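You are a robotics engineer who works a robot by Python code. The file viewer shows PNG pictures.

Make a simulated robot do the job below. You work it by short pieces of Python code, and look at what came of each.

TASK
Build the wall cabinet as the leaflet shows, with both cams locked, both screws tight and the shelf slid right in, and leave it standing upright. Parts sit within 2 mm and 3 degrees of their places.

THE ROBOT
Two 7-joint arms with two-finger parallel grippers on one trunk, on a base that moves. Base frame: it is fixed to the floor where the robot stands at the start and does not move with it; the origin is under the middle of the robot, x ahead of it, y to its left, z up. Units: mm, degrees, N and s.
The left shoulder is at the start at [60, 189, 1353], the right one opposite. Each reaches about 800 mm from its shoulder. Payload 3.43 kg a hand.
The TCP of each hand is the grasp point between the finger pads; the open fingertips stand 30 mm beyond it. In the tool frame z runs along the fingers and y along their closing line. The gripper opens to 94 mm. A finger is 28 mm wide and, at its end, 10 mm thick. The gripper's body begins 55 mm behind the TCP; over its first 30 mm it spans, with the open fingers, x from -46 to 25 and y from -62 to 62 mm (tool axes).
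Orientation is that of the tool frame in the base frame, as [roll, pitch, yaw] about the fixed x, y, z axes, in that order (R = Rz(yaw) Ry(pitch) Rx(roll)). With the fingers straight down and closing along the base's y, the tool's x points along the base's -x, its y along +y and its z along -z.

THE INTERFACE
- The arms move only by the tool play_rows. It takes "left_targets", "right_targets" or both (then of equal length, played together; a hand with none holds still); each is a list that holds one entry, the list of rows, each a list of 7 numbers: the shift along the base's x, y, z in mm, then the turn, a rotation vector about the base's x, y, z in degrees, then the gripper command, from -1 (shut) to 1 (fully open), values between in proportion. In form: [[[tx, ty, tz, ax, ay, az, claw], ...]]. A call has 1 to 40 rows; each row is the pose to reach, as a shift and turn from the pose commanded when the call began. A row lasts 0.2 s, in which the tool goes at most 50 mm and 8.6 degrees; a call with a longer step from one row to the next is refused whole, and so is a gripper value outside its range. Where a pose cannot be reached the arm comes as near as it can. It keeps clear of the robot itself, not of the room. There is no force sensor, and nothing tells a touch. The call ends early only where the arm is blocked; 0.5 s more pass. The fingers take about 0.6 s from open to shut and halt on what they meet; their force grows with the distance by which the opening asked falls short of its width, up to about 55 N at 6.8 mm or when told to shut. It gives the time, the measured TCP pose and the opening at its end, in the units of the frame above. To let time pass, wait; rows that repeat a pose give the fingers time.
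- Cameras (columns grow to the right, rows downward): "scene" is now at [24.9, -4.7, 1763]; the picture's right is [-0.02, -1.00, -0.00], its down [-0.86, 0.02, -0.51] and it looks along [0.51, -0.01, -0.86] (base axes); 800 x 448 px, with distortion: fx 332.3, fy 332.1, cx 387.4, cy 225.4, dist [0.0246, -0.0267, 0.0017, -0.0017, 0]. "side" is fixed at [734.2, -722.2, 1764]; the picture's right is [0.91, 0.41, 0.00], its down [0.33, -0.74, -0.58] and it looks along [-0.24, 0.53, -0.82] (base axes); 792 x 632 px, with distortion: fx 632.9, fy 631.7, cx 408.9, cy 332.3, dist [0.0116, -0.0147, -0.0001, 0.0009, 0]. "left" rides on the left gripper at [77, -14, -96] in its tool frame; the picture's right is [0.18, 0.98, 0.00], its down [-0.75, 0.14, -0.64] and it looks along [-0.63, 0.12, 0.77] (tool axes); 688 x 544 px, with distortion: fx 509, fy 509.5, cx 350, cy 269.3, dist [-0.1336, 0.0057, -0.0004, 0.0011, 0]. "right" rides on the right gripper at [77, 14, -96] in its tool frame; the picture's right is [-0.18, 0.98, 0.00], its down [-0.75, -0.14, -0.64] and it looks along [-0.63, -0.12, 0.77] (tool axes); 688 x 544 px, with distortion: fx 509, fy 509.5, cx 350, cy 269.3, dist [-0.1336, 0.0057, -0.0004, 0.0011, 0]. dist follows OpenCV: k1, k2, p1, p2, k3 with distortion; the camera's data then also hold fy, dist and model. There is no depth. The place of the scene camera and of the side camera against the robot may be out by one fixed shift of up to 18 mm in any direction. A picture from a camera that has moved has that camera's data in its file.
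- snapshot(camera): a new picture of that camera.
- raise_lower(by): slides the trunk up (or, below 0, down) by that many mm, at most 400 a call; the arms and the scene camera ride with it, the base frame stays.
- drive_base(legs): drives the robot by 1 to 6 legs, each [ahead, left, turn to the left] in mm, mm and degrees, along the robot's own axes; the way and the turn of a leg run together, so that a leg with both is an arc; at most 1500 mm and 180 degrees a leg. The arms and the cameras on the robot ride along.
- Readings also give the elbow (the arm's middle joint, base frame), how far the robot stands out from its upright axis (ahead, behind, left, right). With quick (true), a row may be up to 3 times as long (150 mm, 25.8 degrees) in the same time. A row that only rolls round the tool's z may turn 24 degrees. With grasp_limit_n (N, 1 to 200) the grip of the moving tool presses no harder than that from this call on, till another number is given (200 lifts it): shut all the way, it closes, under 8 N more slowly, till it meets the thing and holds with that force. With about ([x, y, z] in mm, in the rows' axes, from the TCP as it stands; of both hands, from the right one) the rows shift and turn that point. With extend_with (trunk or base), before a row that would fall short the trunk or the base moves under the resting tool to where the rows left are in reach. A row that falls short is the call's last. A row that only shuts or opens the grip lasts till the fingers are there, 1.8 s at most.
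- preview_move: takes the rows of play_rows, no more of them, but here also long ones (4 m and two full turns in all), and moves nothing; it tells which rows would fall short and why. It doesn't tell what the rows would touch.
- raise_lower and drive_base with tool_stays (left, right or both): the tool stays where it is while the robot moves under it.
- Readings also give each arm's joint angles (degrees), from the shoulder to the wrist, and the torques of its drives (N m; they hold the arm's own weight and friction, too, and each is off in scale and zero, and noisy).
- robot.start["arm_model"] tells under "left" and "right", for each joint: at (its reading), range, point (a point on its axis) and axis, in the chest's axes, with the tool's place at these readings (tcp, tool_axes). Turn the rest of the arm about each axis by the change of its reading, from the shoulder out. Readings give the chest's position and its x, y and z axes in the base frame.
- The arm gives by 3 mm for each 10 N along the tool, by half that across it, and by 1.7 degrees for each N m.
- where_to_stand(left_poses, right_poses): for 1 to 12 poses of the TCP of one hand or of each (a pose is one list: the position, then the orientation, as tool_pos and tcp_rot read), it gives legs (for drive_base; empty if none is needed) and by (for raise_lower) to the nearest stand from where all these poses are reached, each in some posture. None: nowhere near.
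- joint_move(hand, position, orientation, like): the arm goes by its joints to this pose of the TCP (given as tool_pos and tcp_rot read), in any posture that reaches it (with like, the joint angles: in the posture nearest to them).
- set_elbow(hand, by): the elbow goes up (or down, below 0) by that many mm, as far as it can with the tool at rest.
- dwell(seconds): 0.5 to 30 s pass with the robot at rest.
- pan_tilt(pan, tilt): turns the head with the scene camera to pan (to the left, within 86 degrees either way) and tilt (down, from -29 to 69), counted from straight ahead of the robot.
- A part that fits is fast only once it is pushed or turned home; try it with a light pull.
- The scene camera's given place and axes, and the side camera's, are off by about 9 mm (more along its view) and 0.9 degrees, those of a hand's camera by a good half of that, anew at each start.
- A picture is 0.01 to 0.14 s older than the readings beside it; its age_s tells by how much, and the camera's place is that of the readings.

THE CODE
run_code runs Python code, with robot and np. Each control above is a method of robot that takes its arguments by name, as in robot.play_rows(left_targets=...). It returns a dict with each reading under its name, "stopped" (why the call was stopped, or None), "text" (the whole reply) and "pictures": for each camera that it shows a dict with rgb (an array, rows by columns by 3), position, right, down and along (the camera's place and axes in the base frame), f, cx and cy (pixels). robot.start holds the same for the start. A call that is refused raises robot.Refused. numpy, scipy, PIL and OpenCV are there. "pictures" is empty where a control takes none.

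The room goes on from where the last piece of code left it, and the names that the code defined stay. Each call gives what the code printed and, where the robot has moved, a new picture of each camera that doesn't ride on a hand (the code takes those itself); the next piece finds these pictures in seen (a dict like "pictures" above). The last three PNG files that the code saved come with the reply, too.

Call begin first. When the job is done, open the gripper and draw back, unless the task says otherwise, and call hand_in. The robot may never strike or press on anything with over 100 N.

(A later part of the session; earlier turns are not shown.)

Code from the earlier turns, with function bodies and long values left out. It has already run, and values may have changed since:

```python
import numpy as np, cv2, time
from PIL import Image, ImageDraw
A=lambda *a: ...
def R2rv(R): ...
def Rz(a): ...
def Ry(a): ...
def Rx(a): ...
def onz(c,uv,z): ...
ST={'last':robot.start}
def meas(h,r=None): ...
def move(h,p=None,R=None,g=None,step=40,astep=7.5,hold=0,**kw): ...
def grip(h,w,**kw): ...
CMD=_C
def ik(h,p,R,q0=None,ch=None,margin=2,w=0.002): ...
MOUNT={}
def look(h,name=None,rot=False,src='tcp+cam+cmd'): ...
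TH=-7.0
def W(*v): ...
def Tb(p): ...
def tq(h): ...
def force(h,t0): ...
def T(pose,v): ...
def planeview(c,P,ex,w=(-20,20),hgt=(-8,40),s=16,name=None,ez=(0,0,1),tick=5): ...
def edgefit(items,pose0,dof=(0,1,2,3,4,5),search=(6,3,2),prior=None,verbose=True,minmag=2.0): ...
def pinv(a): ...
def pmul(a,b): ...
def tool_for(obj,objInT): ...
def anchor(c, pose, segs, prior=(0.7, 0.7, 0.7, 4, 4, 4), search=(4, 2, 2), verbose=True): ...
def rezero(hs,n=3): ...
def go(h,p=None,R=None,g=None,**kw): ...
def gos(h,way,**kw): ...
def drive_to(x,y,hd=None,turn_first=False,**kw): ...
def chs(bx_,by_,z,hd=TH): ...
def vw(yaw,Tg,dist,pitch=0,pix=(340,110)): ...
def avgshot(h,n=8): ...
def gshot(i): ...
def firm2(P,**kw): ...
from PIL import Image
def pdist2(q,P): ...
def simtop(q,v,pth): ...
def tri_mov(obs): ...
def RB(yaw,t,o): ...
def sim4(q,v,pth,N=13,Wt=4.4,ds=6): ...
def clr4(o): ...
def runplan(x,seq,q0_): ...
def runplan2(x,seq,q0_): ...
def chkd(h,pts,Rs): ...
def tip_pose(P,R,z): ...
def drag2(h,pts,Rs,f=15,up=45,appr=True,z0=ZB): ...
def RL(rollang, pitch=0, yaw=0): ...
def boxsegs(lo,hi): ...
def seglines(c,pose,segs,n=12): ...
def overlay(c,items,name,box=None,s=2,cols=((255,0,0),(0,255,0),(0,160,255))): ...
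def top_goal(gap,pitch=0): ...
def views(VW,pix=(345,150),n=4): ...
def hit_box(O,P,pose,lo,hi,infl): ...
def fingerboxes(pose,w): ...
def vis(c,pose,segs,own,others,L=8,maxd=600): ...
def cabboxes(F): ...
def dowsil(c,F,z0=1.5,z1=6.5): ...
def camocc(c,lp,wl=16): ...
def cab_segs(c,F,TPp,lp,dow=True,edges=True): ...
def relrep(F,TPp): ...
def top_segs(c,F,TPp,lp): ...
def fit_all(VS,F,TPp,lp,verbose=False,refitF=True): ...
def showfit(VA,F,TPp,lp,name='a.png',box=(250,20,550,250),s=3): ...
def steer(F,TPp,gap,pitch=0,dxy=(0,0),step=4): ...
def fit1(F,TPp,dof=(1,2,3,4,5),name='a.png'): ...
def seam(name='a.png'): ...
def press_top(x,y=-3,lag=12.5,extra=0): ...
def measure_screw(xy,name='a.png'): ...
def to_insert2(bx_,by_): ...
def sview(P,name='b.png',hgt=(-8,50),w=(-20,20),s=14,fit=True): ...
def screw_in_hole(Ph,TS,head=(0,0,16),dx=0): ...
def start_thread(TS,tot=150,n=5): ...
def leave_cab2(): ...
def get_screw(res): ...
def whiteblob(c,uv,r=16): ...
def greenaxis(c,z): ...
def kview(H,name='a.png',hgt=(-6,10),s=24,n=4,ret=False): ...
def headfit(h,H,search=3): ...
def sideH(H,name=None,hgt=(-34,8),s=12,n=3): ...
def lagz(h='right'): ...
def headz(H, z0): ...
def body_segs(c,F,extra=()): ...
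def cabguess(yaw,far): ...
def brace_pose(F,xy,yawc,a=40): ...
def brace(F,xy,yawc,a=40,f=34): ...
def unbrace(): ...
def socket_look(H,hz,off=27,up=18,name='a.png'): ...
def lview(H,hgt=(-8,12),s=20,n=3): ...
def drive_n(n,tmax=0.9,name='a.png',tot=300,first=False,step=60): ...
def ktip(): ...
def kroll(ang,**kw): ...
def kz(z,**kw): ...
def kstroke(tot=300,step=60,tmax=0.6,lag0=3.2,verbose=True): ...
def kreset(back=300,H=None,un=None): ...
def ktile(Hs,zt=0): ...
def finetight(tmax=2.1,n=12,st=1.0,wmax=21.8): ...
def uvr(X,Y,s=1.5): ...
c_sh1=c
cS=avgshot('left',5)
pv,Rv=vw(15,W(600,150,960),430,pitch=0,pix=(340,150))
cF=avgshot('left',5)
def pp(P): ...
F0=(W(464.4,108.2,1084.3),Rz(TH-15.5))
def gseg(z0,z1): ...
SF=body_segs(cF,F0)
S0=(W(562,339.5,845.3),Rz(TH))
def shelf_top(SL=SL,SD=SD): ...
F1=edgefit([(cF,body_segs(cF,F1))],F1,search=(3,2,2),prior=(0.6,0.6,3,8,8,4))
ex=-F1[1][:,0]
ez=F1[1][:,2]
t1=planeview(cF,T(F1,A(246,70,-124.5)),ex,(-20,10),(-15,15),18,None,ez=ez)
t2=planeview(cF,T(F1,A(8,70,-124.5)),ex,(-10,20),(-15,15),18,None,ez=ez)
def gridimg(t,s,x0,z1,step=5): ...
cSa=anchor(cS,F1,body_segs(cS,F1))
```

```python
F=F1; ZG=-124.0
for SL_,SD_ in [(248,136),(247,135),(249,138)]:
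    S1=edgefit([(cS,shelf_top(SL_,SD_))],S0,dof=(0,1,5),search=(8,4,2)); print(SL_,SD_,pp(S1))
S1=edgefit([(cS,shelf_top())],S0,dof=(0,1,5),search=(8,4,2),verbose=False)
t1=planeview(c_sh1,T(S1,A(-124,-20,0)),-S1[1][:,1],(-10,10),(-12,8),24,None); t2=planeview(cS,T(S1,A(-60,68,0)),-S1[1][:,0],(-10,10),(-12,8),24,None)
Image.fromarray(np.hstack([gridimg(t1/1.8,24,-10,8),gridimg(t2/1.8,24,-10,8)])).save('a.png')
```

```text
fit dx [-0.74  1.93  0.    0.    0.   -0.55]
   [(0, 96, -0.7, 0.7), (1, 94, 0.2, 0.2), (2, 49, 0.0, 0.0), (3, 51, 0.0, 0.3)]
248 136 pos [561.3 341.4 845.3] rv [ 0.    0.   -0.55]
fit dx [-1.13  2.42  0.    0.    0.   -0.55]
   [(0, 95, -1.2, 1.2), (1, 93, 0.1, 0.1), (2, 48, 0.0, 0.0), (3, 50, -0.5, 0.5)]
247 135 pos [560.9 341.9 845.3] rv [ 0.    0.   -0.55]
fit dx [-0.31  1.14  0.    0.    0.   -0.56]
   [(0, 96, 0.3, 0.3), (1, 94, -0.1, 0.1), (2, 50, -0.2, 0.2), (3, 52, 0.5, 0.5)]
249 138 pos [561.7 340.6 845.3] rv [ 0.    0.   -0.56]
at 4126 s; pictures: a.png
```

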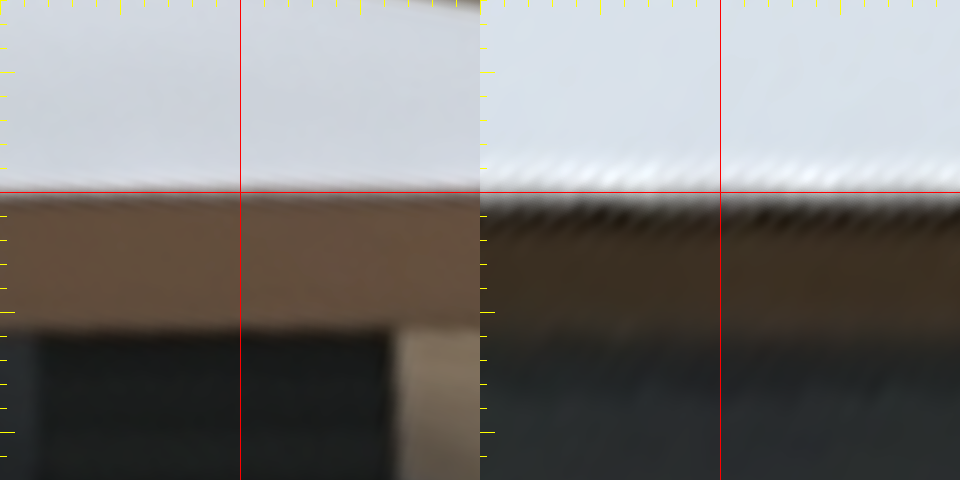

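```python
SD=137.; STH=6.; S1=(W(561.3,341.2,845.7),Rz(TH-0.55))
grip('right',12,quiet=True); rezero(['right'],n=2)
Rg=RL(0,0,-0.55); Pg=T(S1,A(-124+26-30,68.5-16,-3)); print(Tb(Pg))
gos('right',[(W(380,339,856),Rg),(Pg+W(-45,-25,10),Rg),(Pg+W(-38,0,2),Rg)],step=20,hold=4,quiet=True); print(ST['last']['right_joint angles'],Tb(lagz()).round(1),ST['last']['right_grip_width'])
c=avgshot('right',4)
SB=[((-124,-68,z),(-124,68,z)) for z in (0,-6)]
Image.fromarray(np.rot90(np.asarray(overlay(c,[(S1,SB),(c['pose'],[((-14,y,30),(14,y,30)) for y in (-6,6)])],None,box=(220,0,440,300),s=4)),1)).save('a.png')
```

```text
right rezero [-0.25  0.55 -0.25] [0.15 0.25 0.75] [ 0.01  0.1  -0.  ]
[433.81 394.93 842.7 ]
[-36.7, 99.4, 40.0, 31.5, 37.7, -83.3, 84.8] [-0.3 -1.2 -0.3] 11.8
at 4132 s; pictures: scene, side, a.png
```

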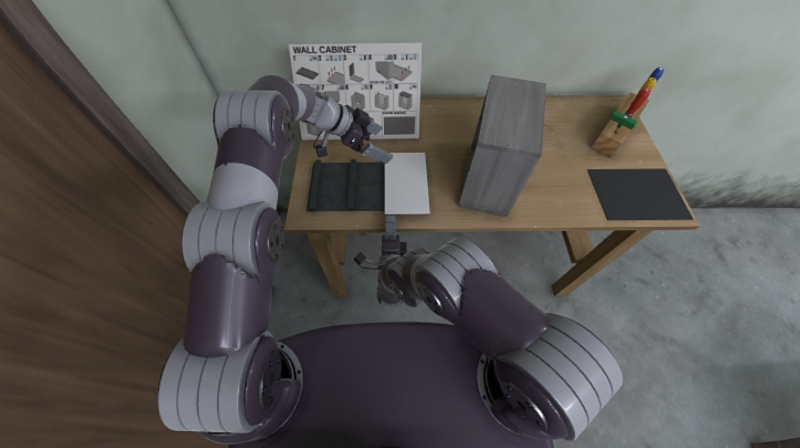

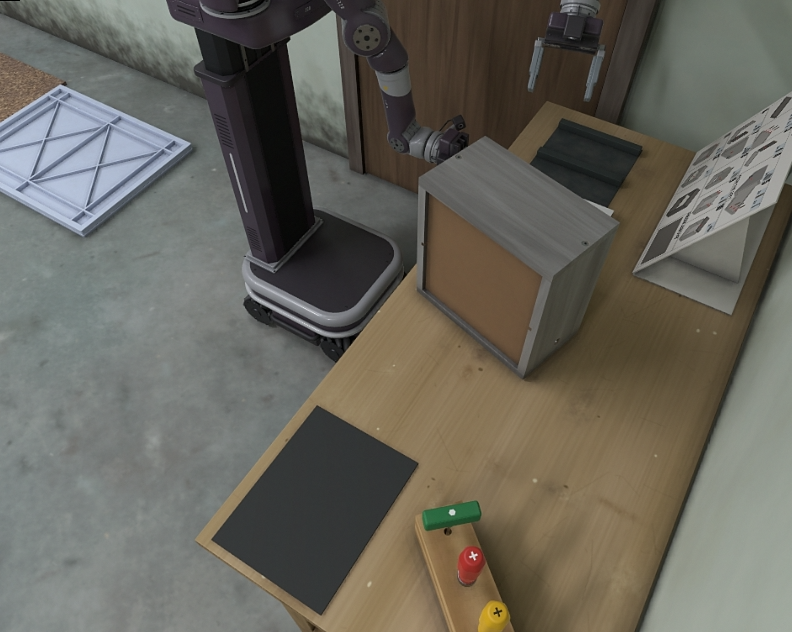

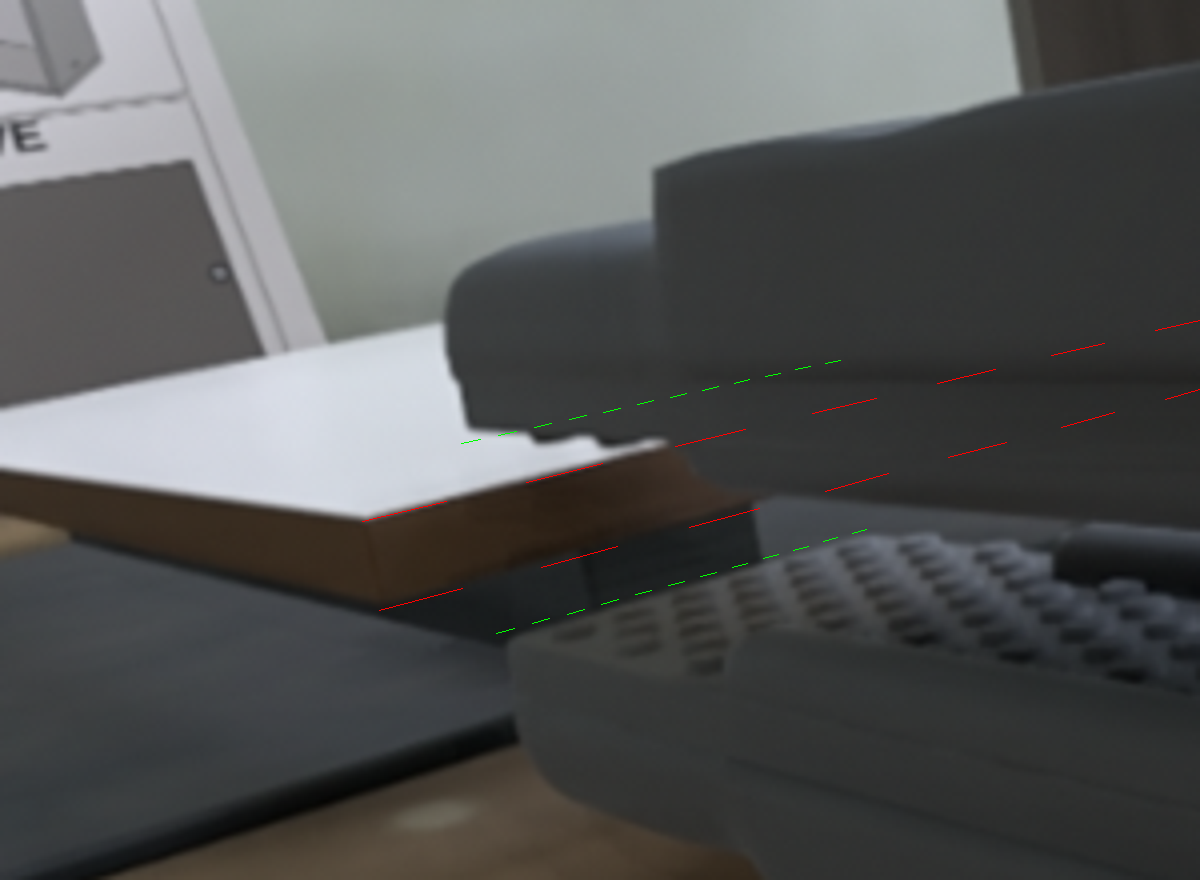

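```python
Pg=T(S1,A(-124+24-30,68.5-16,-3))
move('right',Pg+W(-36,0,0.3),Rg,step=3,hold=1,quiet=True); move('right',Pg+W(0,0,0.3),Rg,step=6,hold=3,quiet=True); print(Tb(lagz()).round(1),ST['last']['right_joint angles'])
c=avgshot('right',4)
SB=[((-124,-68,z),(-124,68,z)) for z in (0,-6)]+[((-124,68.5,z),(124,68.5,z)) for z in (0,-6)]
Image.fromarray(np.rot90(np.asarray(overlay(c,[(S1,SB)],None,box=(220,0,440,300),s=4)),1)).save('a.png')
```

```text
[-1.4 -1.6  0.1] [-33.0, 104.2, 33.3, 27.4, 34.6, -78.1, 81.8]
at 4134 s; pictures: scene, side, a.png
```

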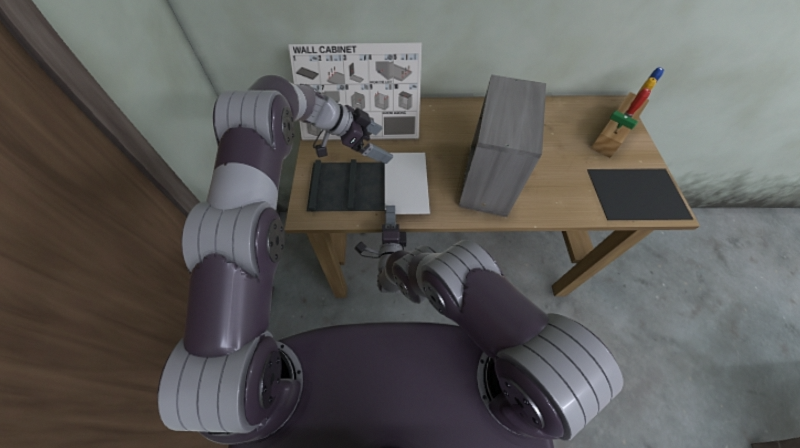

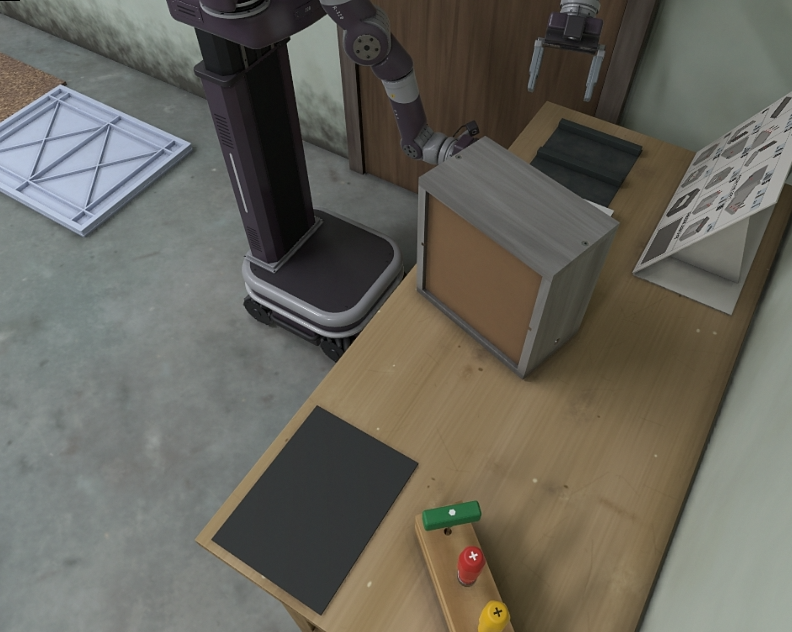

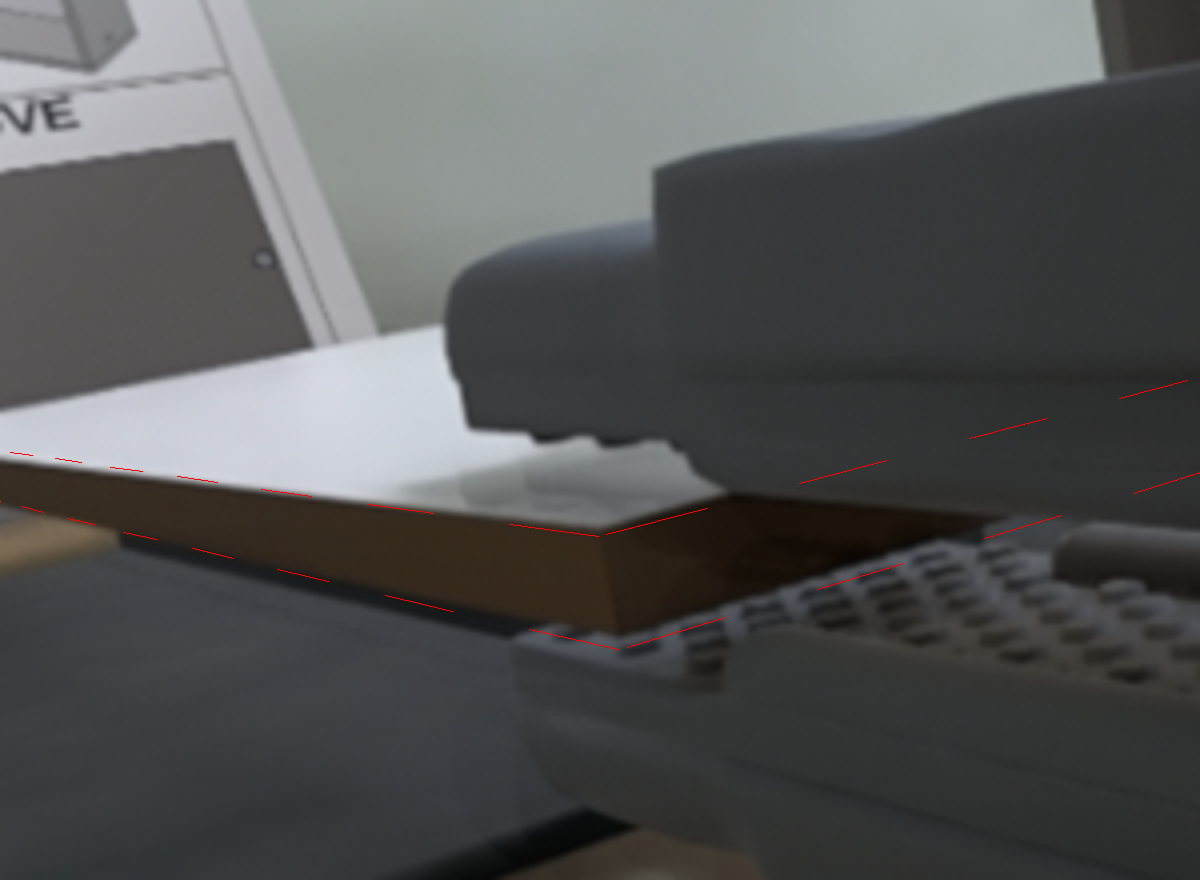

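```python
move('right',CMD['right'][0]+W(1.2,1.5,0),step=2,hold=2,quiet=True)
t0=tq('right'); CMD['right'][2]=-1; move('right',g=-1,hold=5); print(force('right',t0).round(0))
pg=(meas('right')[0].copy(),meas('right')[1].copy()); SinT=pmul(pinv(pg),S1); print(SinT[0].round(1),R2rv(SinT[1]).round(2))
move('right',CMD['right'][0]+A(0,0,8),step=3,hold=1,quiet=True); move('right',CMD['right'][0]+A(0,0,17),step=6,hold=3)
c=avgshot('right',4); Sx=pmul(c['pose'],SinT)
Image.fromarray(np.rot90(np.asarray(overlay(c,[(Sx,SB+[((124,-68,0),(124,68,0))])],None,box=(220,0,440,300),s=4)),1)).save('a.png')
```

```text
right pos [477.  338.7 842.9] rpy [89.9 -0.1 82.5] w 5.4 | dpos [-1.1  -2.02 -0.1 ] drot [ 0.09 -0.11  0.05] | J [-33. 104.  33.  27.  35. -78.  81.] t 4136.5 
[1. 1. 1.]
[-52.    2.7 129.6] [-69.26 -69.2  -69.44]
right pos [477.5 341.  868.5] rpy [89.9 -0.3 82.3] w 5.4 | dpos [-0.6   0.28  0.5 ] drot [ 0.28 -0.14 -0.15] | J [-33.  95.  39.  33.  34. -80.  83.] t 4139.5
at 4140 s; pictures: scene, side, a.png
```

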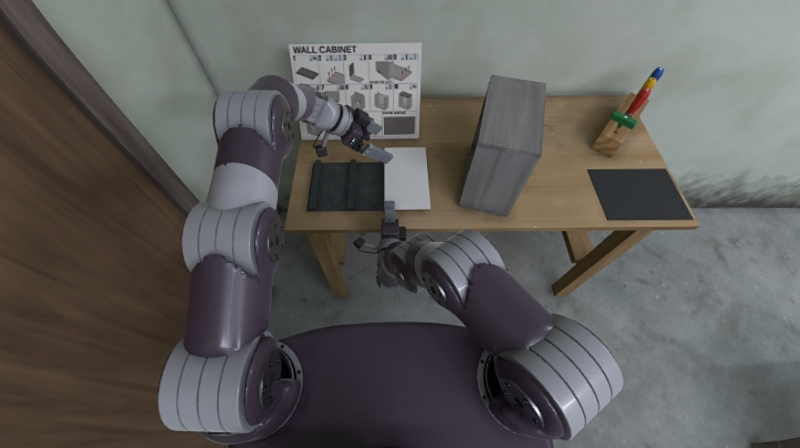

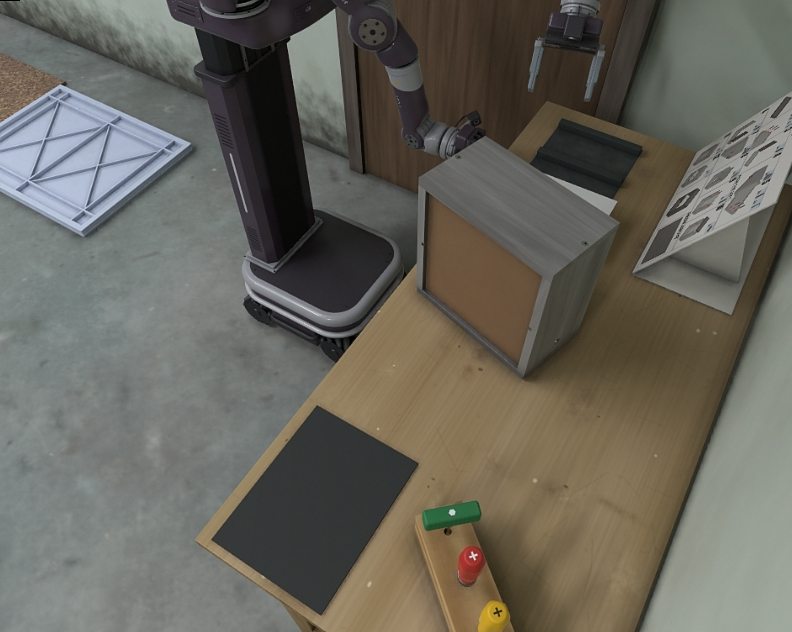

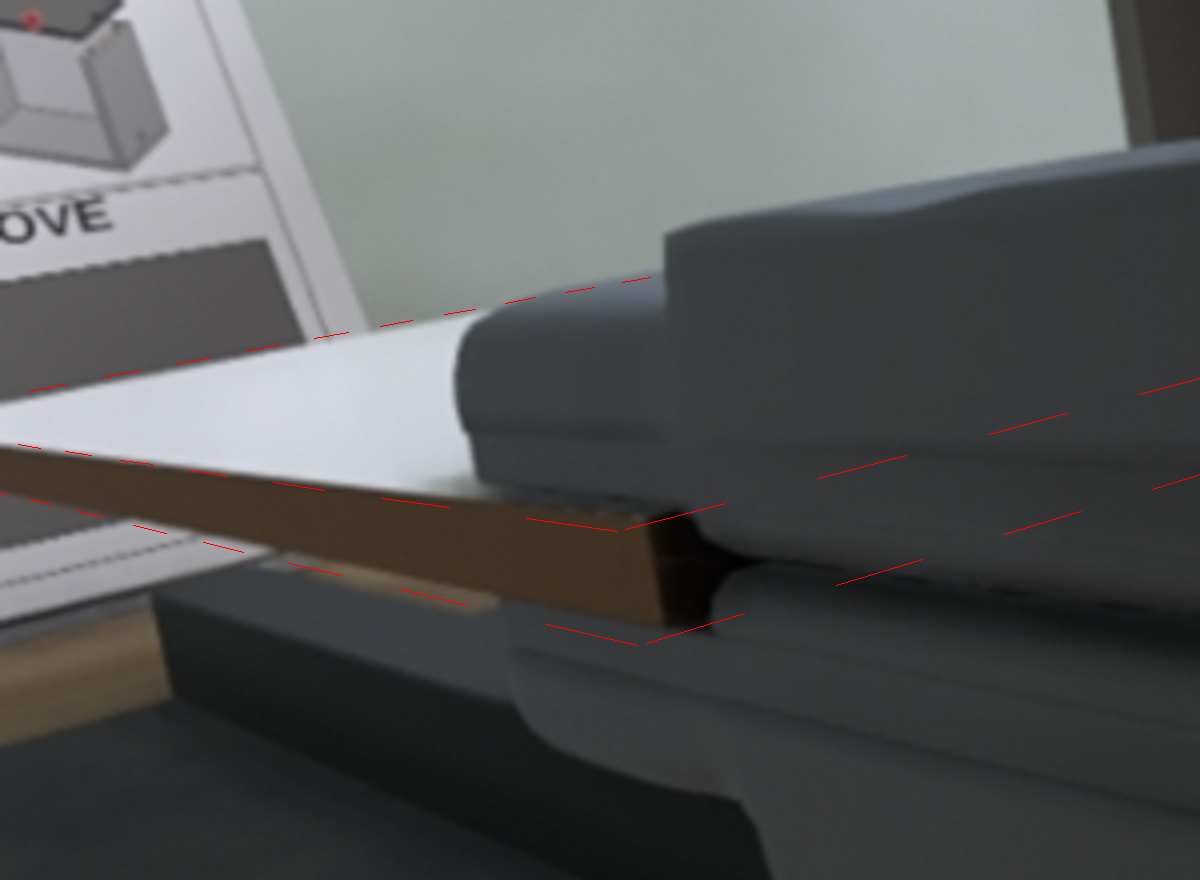

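```python
Fl=(A(F[0][0],F[0][1],1084.3),Rz(TH-16.4))
SinT=(SinT[0]+A(-0.8,0.3,-0.5),SinT[1])
def shelf_goal(gap,dx=0,dz=0,yaw=0): return (T(Fl,A(127+dx,70+gap+SD/2,ZG+3+dz)),Fl[1]@Rz(yaw))
tp=tool_for(shelf_goal(25),SinT); print(Tb(tp[0]),R2rv(tp[1]@RL(0).T))
p,R,g=CMD['right']
way=[(A(p[0],p[1],tp[0][2])+W(15,0,0),R),(tp[0]+Fl[1]@A(0,35,0),tp[1]),tp]
gos('right',way,step=15,astep=3,hold=4); 
cR=avgshot('right',5); cR['hand']='right'; cL=avgshot('left',5); cL['hand']='left'; Sx=pmul(cR['pose'],SinT)
SBall=boxsegs((-124,-68.5,-6),(124,68.5,0))
Image.fromarray(np.asarray(overlay(cL,[(Sx,SBall),(F,body_segs(cL,F))],None,box=(130,0,520,350),s=3))[::-1,::-1]).save('a.png')
Image.fromarray(np.rot90(cR['rgb'],1)).resize((816,1032)).save('b.png')
```

```text
[524.46 317.53 960.2 ] [  0.07  -0.12 -16.35]
right pos [559.4 250.5 960.3] rpy [89.8 -0.4 66.5] w 5.4 | dpos [ 0.15 -0.74  0.1 ] drot [ 0.24 -0.21 -0.15] | J [-23.  80.  39.  38.  42. -72.  75.] t 4143.8
at 4144 s; pictures: scene, side, a.png, b.png
```

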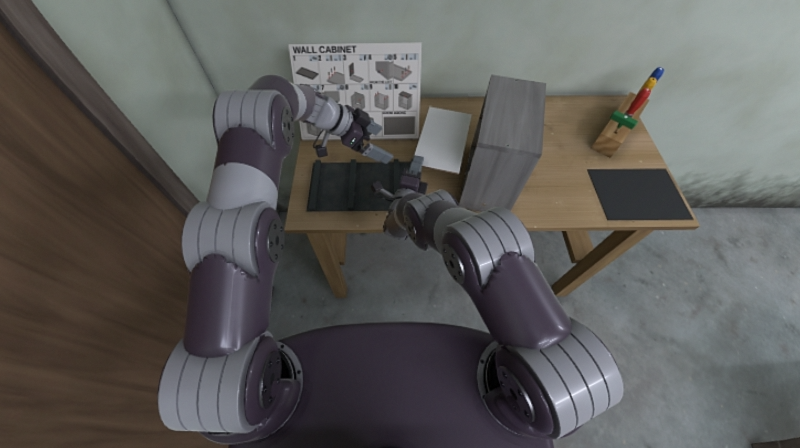

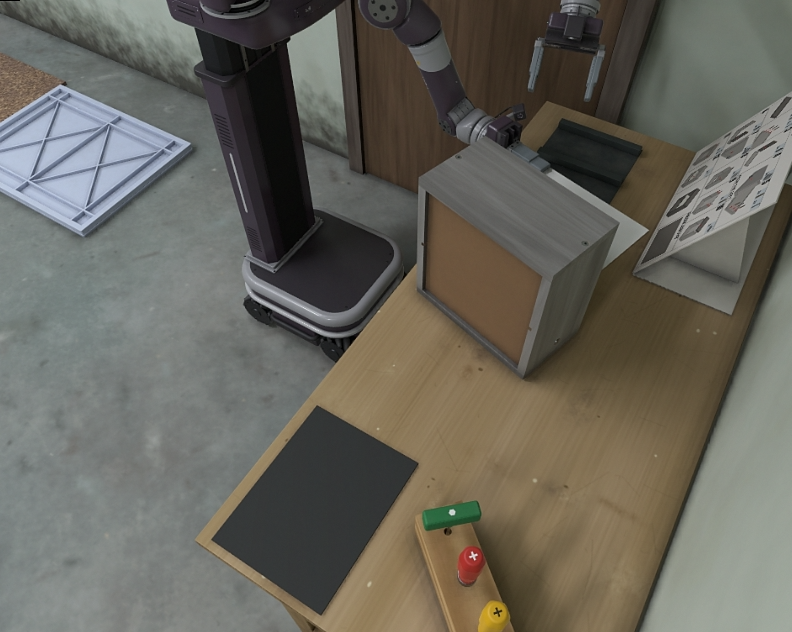

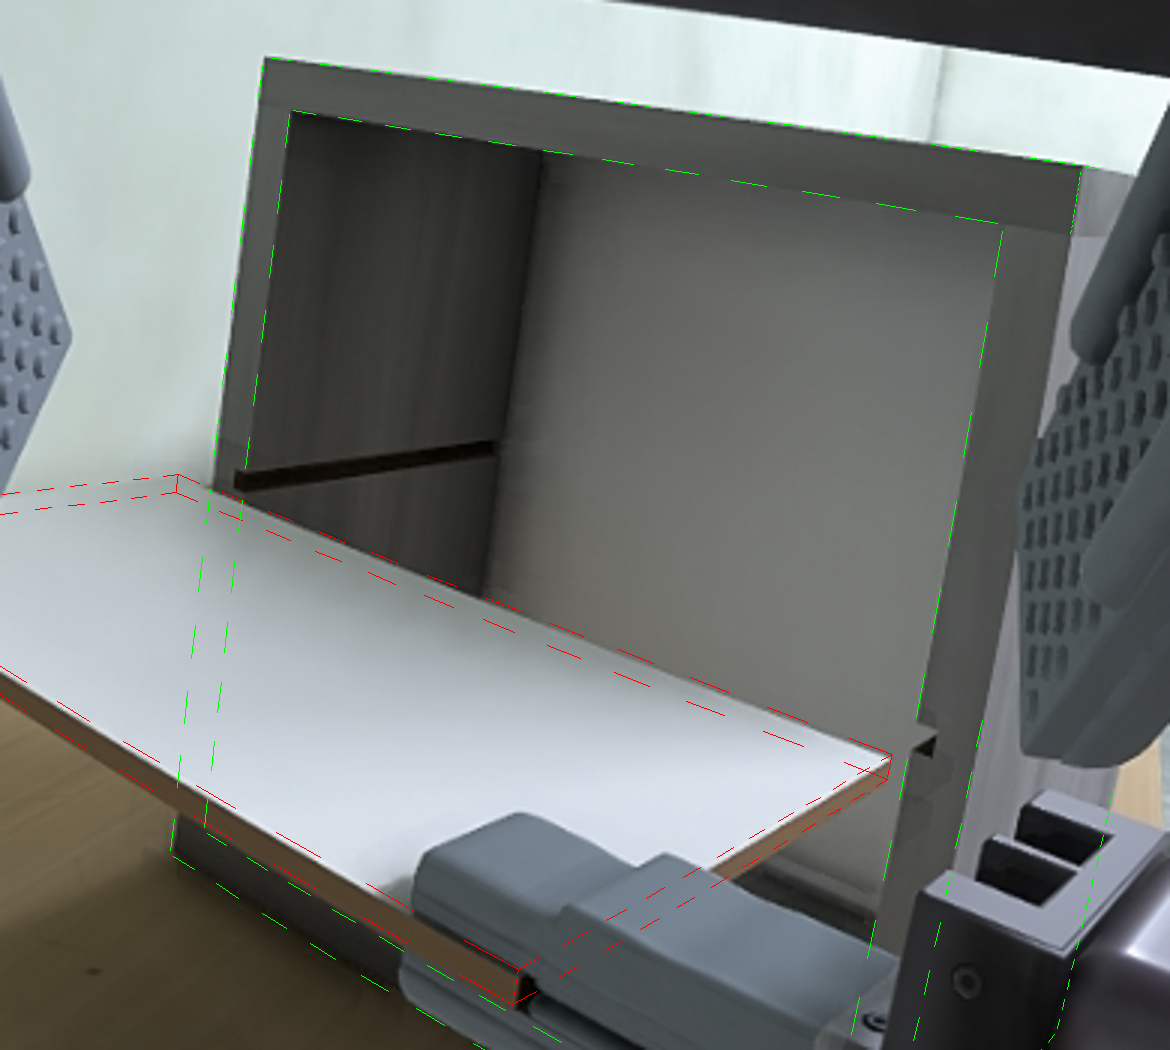

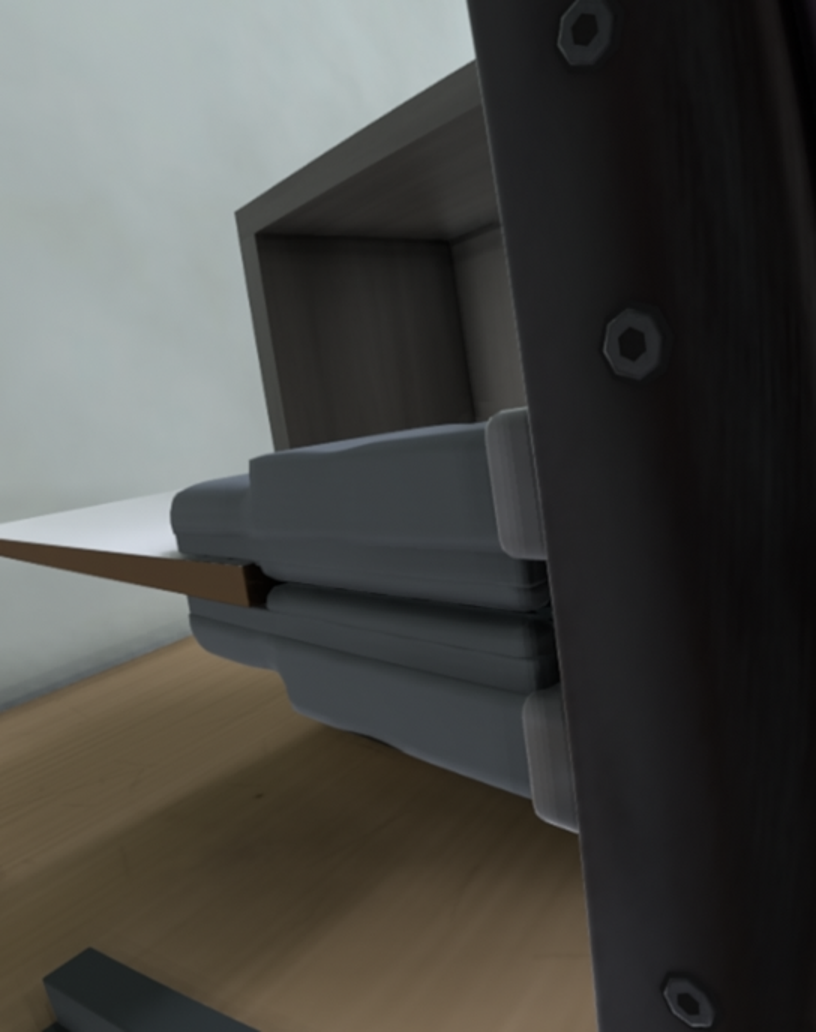

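```python
Fi=pinv(Fl); Tg=T(Fl,A(127,70,ZG))
for b_ in [(-25,370),(20,360)]:
    ch=chs(b_[0],b_[1],1275); print(b_,'right',[np.round(ik('right',*tool_for(shelf_goal(g_),SinT),q0=ST['last']['right_joint angles'],ch=ch)[0]).astype(int) for g_ in (10,-100)])
    for yaw_ in (-12,-3,6):
      for dist,pit in ((300,-5),(350,-8)):
        pv,Rv=vw(yaw_,Tg,dist,pitch=pit,pix=(344,90)); r_=ik('left',pv,Rv,q0=ST['last']['left_joint angles'],ch=ch); cam=pv+Rv@MOUNT['left'][0]
        print('  ',yaw_,dist,'tcpF',(T(Fi,pv)-A(0,0,ZG)).round(0),'camF',(T(Fi,cam)-A(0,0,ZG)).round(0),np.round(r_[0]).astype(int),round(r_[1],1))
```

```text
(-25, 370) right [array([-31,  68,  53,  51,  48, -85,  85]), array([-15,  62,  62,  61,  32, -94,  93])]
   -12 300 tcpF [113. 235.  91.] camF [ 92. 352.  97.] [ -10   98  -12   20 -128  -72   76] 37.2
   -12 350 tcpF [106. 287.  96.] camF [ 85. 404.  96.] [  -5   98  -12   20 -127  -76   73] 39.1
   -3 300 tcpF [ 87. 230.  91.] camF [ 48. 343.  97.] [ -10   99  -12   20 -128  -73   82] 4.9
   -3 350 tcpF [ 73. 281.  96.] camF [ 34. 393.  96.] [  -4   99  -12   20 -126  -79   77] 1.1
   6 300 tcpF [ 63. 222.  91.] camF [  6. 327.  97.] [ -11   75   -2   57 -116  -54   65] 0.0
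   6 350 tcpF [ 40. 270.  96.] camF [-16. 375.  96.] [  -5   71    0   63 -112  -58   56] 0.0
(20, 360) right [array([-37,  65,  57,  56,  54, -89,  89]), array([-20,  60,  67,  65,  37, -99,  97])]
   -12 300 tcpF [113. 235.  91.] camF [ 92. 352.  97.] [ -10   99  -12   20 -129  -80   76] 7.7
   -12 350 tcpF [106. 287.  96.] camF [ 85. 404.  96.] [  -4   99  -12   20 -128  -84   72] 10.1
   -3 300 tcpF [ 87. 230.  91.] camF [ 48. 343.  97.] [ -10   76   -3   56 -120  -62   61] 0.0
   -3 350 tcpF [ 73. 281.  96.] camF [ 34. 393.  96.] [  -3   75   -2   58 -120  -66   56] 0.0
   6 300 tcpF [ 63. 222.  91.] camF [  6. 327.  97.] [ -11   63    5   73 -108  -50   51] 0.0
   6 350 tcpF [ 40. 270.  96.] camF [-16. 375.  96.] [  -4   61    7   77 -107  -55   44] 0.0
at 4144 s; pictures: none, as the robot has not moved
```

```python
go('right',CMD['right'][0]+Fl[1]@A(-95,15,0),step=15,quiet=True)
drive_to(-25,368); CMD['right'][2]=-1
rezero(['right'],n=2); CMD['right'][2]=-1; print((T(Fi,CMD['right'][0])-A(0,0,ZG)).round(1),ST['last']['right_grip_width'])
pv,Rv=vw(4,Tg,305,pitch=-9,pix=(344,90)); print((T(Fi,pv)-A(0,0,ZG)).round(0))
gos('left',[(pv+A(0,0,25)+Fl[1]@A(0,40,0),Rv),(pv,Rv)],step=20,hold=2,quiet=True); print(ST['last']['left_joint angles'])
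tp=tool_for(shelf_goal(12),SinT); go('right',*tp,step=8,hold=4)
cR=avgshot('right',2); cL=avgshot('left',6); cL['hand']='left'; Sx=pmul(cR['pose'],SinT)
Image.fromarray(np.asarray(overlay(cL,[(Sx,SBall),(F,body_segs(cL,F))],None,box=(0,0,688,380),s=2))[::-1,::-1]).save('a.png')
```

```text
base [17.9, 373.3, -6.8] chest [22.9, 372.6, 1274.2] None []
base(table) (array([-27.84, 372.79]), -6.8) L [ 607.92  399.67 1077.4 ] R [533.03 330.22 960.6 ]
right rezero [ 0.65  0.75 -0.65] [0.15 0.05 0.05] [-0.02 -0.05 -0.  ]
[  2.8 231.7  -0.3] 5.4
[ 64. 234.  81.]
[-8.3, 78.8, -2.2, 52.9, -113.5, -59.6, 60.8]
right pos [552.6 238.8 962. ] rpy [90.1 -0.1 66.6] w 5.4 | dpos [-1.48 -0.51  1.8 ] drot [ 0.08  0.18 -0.05] | J [-32.  67.  54.  51.  49. -85.  84.] t 4154.1
at 4154 s; pictures: scene, side, a.png
```

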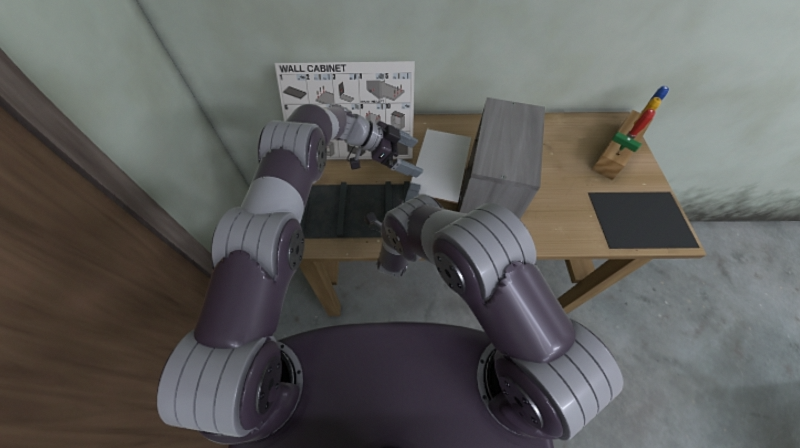

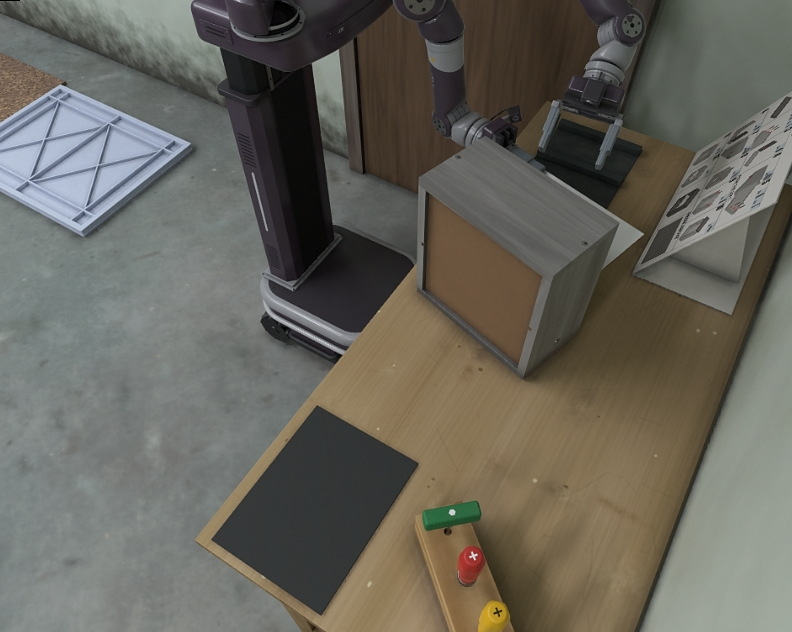

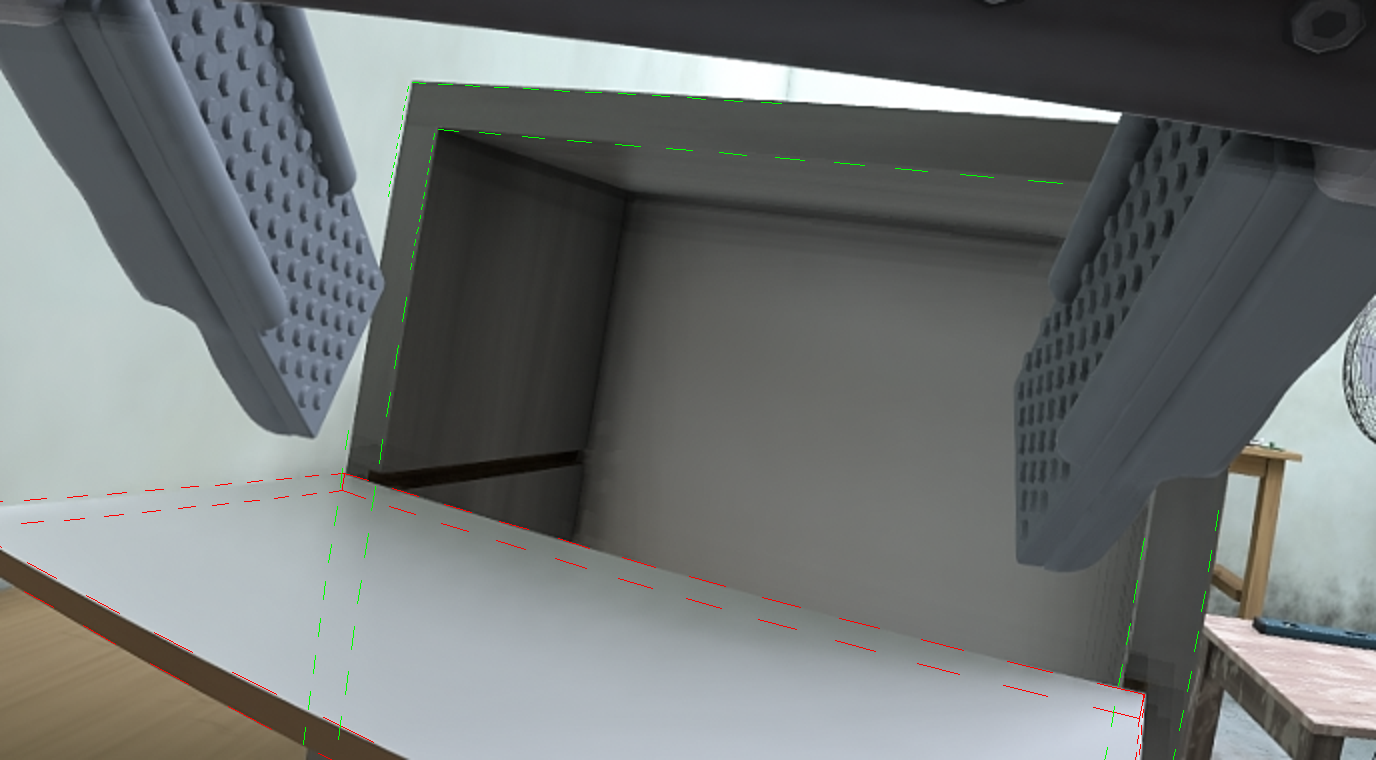

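```python
def mouths(name='a.png',n=6,fit=True,yy=70):
    c=avgshot('left',n); c['hand']='left'; pr=look('right')['pose']; Sx=pmul(pr,SinT)
    shb=[(Sx,(-126,-70,-8),(126,70,2))]
    segs=body_segs(c,Fl,extra=shb+fingerboxes(pr,6))
    ca=anchor(c,Fl,segs,verbose=False)
    ex=-Fl[1][:,0]
    t1=planeview(ca,T(Fl,A(251.8,yy,ZG+3.5)),ex,(-14,14),(-12,10),22,None); t2=planeview(ca,T(Fl,A(2.2,yy,ZG+3.5)),ex,(-14,14),(-12,10),22,None)
    Image.fromarray(np.hstack([gridimg(t1/1.2,22,-14,10),gridimg(t2/1.2,22,-14,10)])).save(name)
    def cor(S): return [ (T(Fi,T(S,A(x,y,0)))-A(127+x,70,ZG+3)).round(1) for x,y in ((124,-68.5),(-124,-68.5),(124,68.5),(-124,68.5))]
    print('kin far,near,ffar,fnear',*cor(Sx))
    if fit:
        own=[(Sx,(-124,-68.5,-6),(124,68.5,0))]
        sg=[((-120,-68.5,0),(120,-68.5,0)),((-124,-66,0),(-124,40,0)),((-100,68.5,0),(122,68.5,0)),((-100,68.5,-6),(122,68.5,-6)),((124,-66,0),(124,66,0))]
        sg=vis(ca,Sx,sg,own,fingerboxes(c['pose'],94)+fingerboxes(pr,6),maxd=2000)
        Sq=edgefit([(ca,sg)],Sx,prior=(2,2,2,1,1,1),search=(4,2,2),verbose=False); print('fit far,near,ffar,fnear',*cor(Sq)); return ca,Sq
    return ca,Sx
go('right',CMD['right'][0]+Fl[1]@A(0,-7,0),step=3,hold=4,quiet=True)
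ca,Sq=mouths()
```

```text
kin far,near,ffar,fnear [-0.1  4.1 -0.3] [-0.1  4.3  0.3] [  0.  141.1  -0.3] [  0.  141.3   0.3]
fit far,near,ffar,fnear [ 0.8  4.3 -0.3] [0.8 3.2 0.2] [  0.2 141.3  -0.2] [  0.2 140.2   0.3]
at 4156 s; pictures: scene, side, a.png
```

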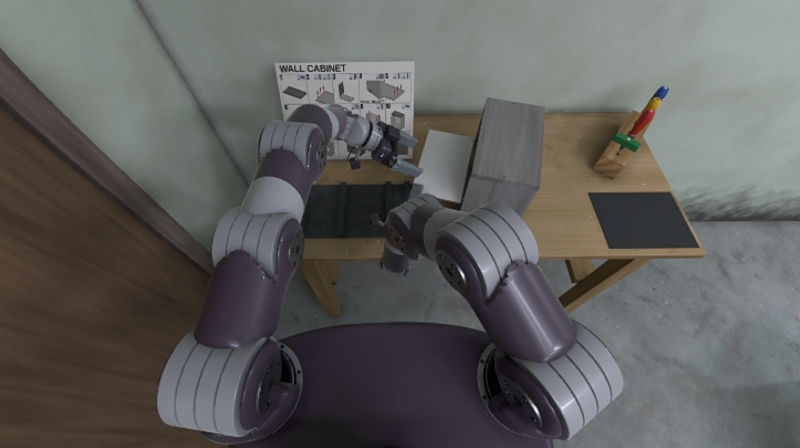

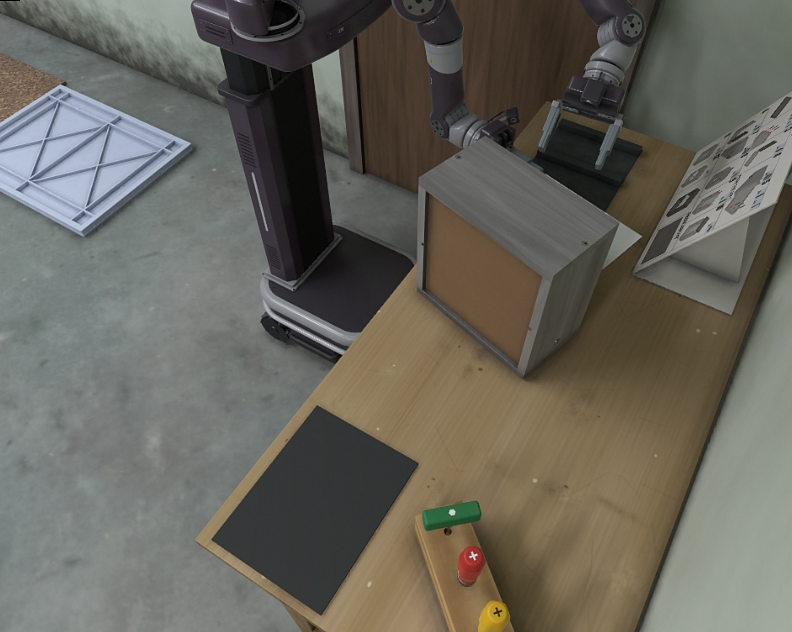

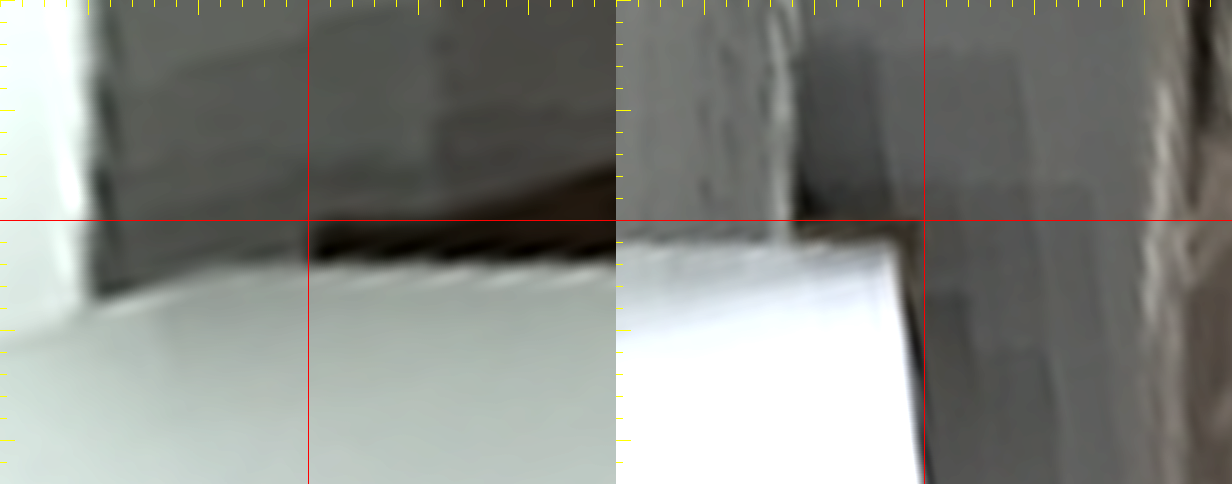

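```python
def sadj(d=(0,0,0),pitch=0,rollx=0,yaw=0,about=(3,70,ZG),step=1.0,hold=3):
    # d in cabinet axes; pitch>0 lifts the far end; rollx>0 lifts the front edge; yaw>0 draws the far end out
    p,R,g=CMD['right']; Rd=Fl[1]@Rz(yaw)@Ry(-pitch)@Rx(rollx)@Fl[1].T; C=T(Fl,A(about))
    move('right',C+Rd@(p-C)+Fl[1]@A(d),Rd@R,step=step,hold=hold,quiet=True)
sadj((-0.7,-1.2,-0.5),pitch=0.1,yaw=-0.3)
ca,Sq=mouths()
```

```text
kin far,near,ffar,fnear [-1.   2.9 -0.8] [-1.   3.5 -0.2] [ -0.6 139.9  -0.8] [ -0.6 140.5  -0.2]
fit far,near,ffar,fnear [ 0.1  3.4 -1. ] [ 0.1  2.5 -0.4] [ -0.5 140.4  -0.8] [ -0.5 139.5  -0.2]
at 4157 s; pictures: scene, side, a.png
```

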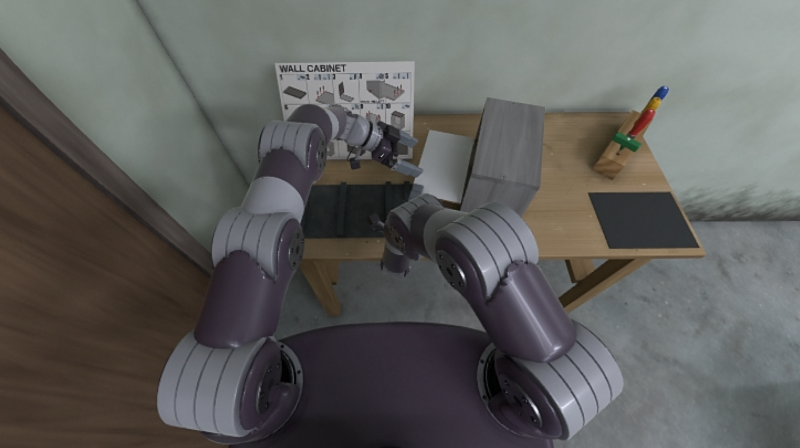

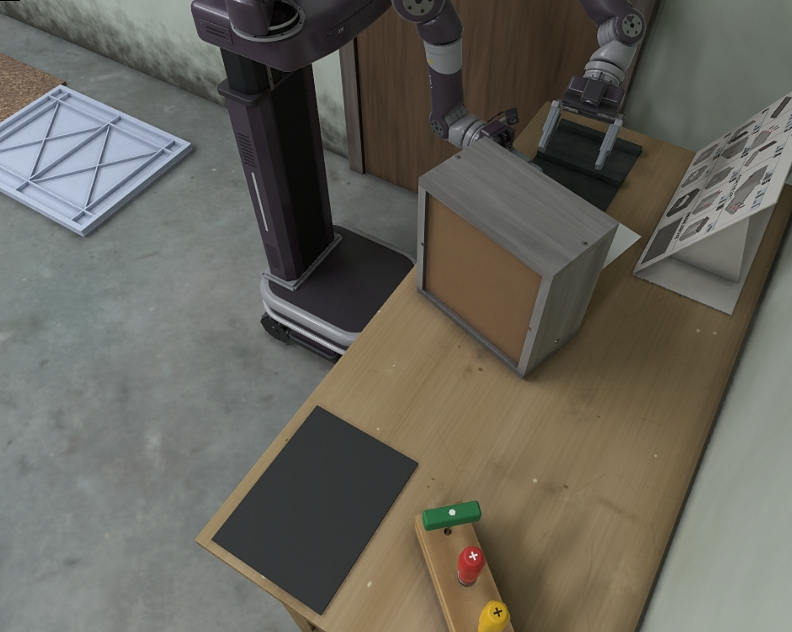

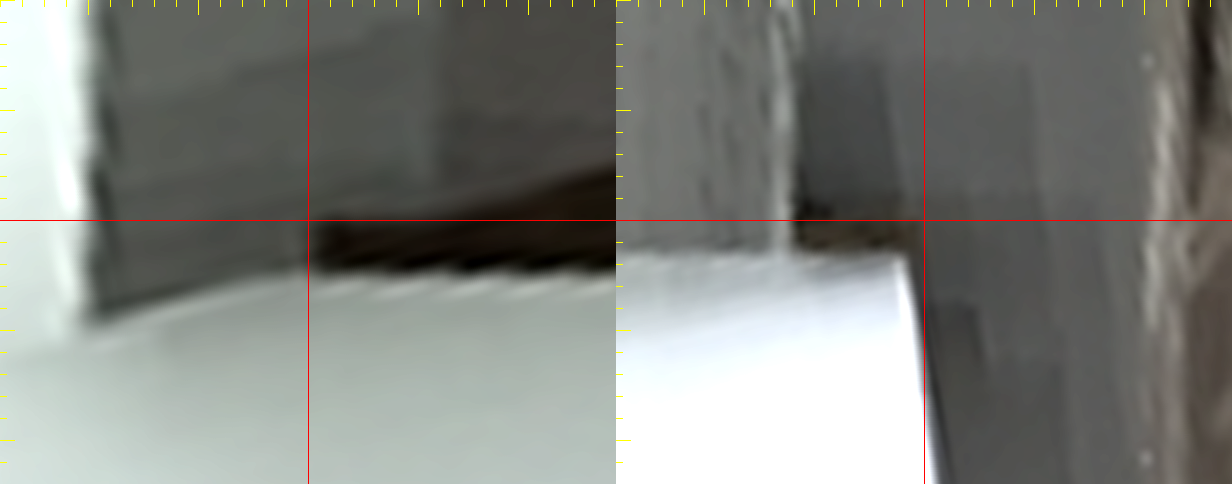

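```python
sadj((0,-1.5,0.1),pitch=0.2)
ca,Sq=mouths()
```

```text
kin far,near,ffar,fnear [-1.   1.3  1.9] [-1.   1.9  0.4] [ -0.7 138.3   1.8] [ -0.7 138.9   0.3]
fit far,near,ffar,fnear [-0.3  1.8  2.4] [-0.3  0.7  0.1] [ -0.9 138.8   2.3] [ -0.9 137.7   0. ]
at 4158 s; pictures: scene, side, a.png
```

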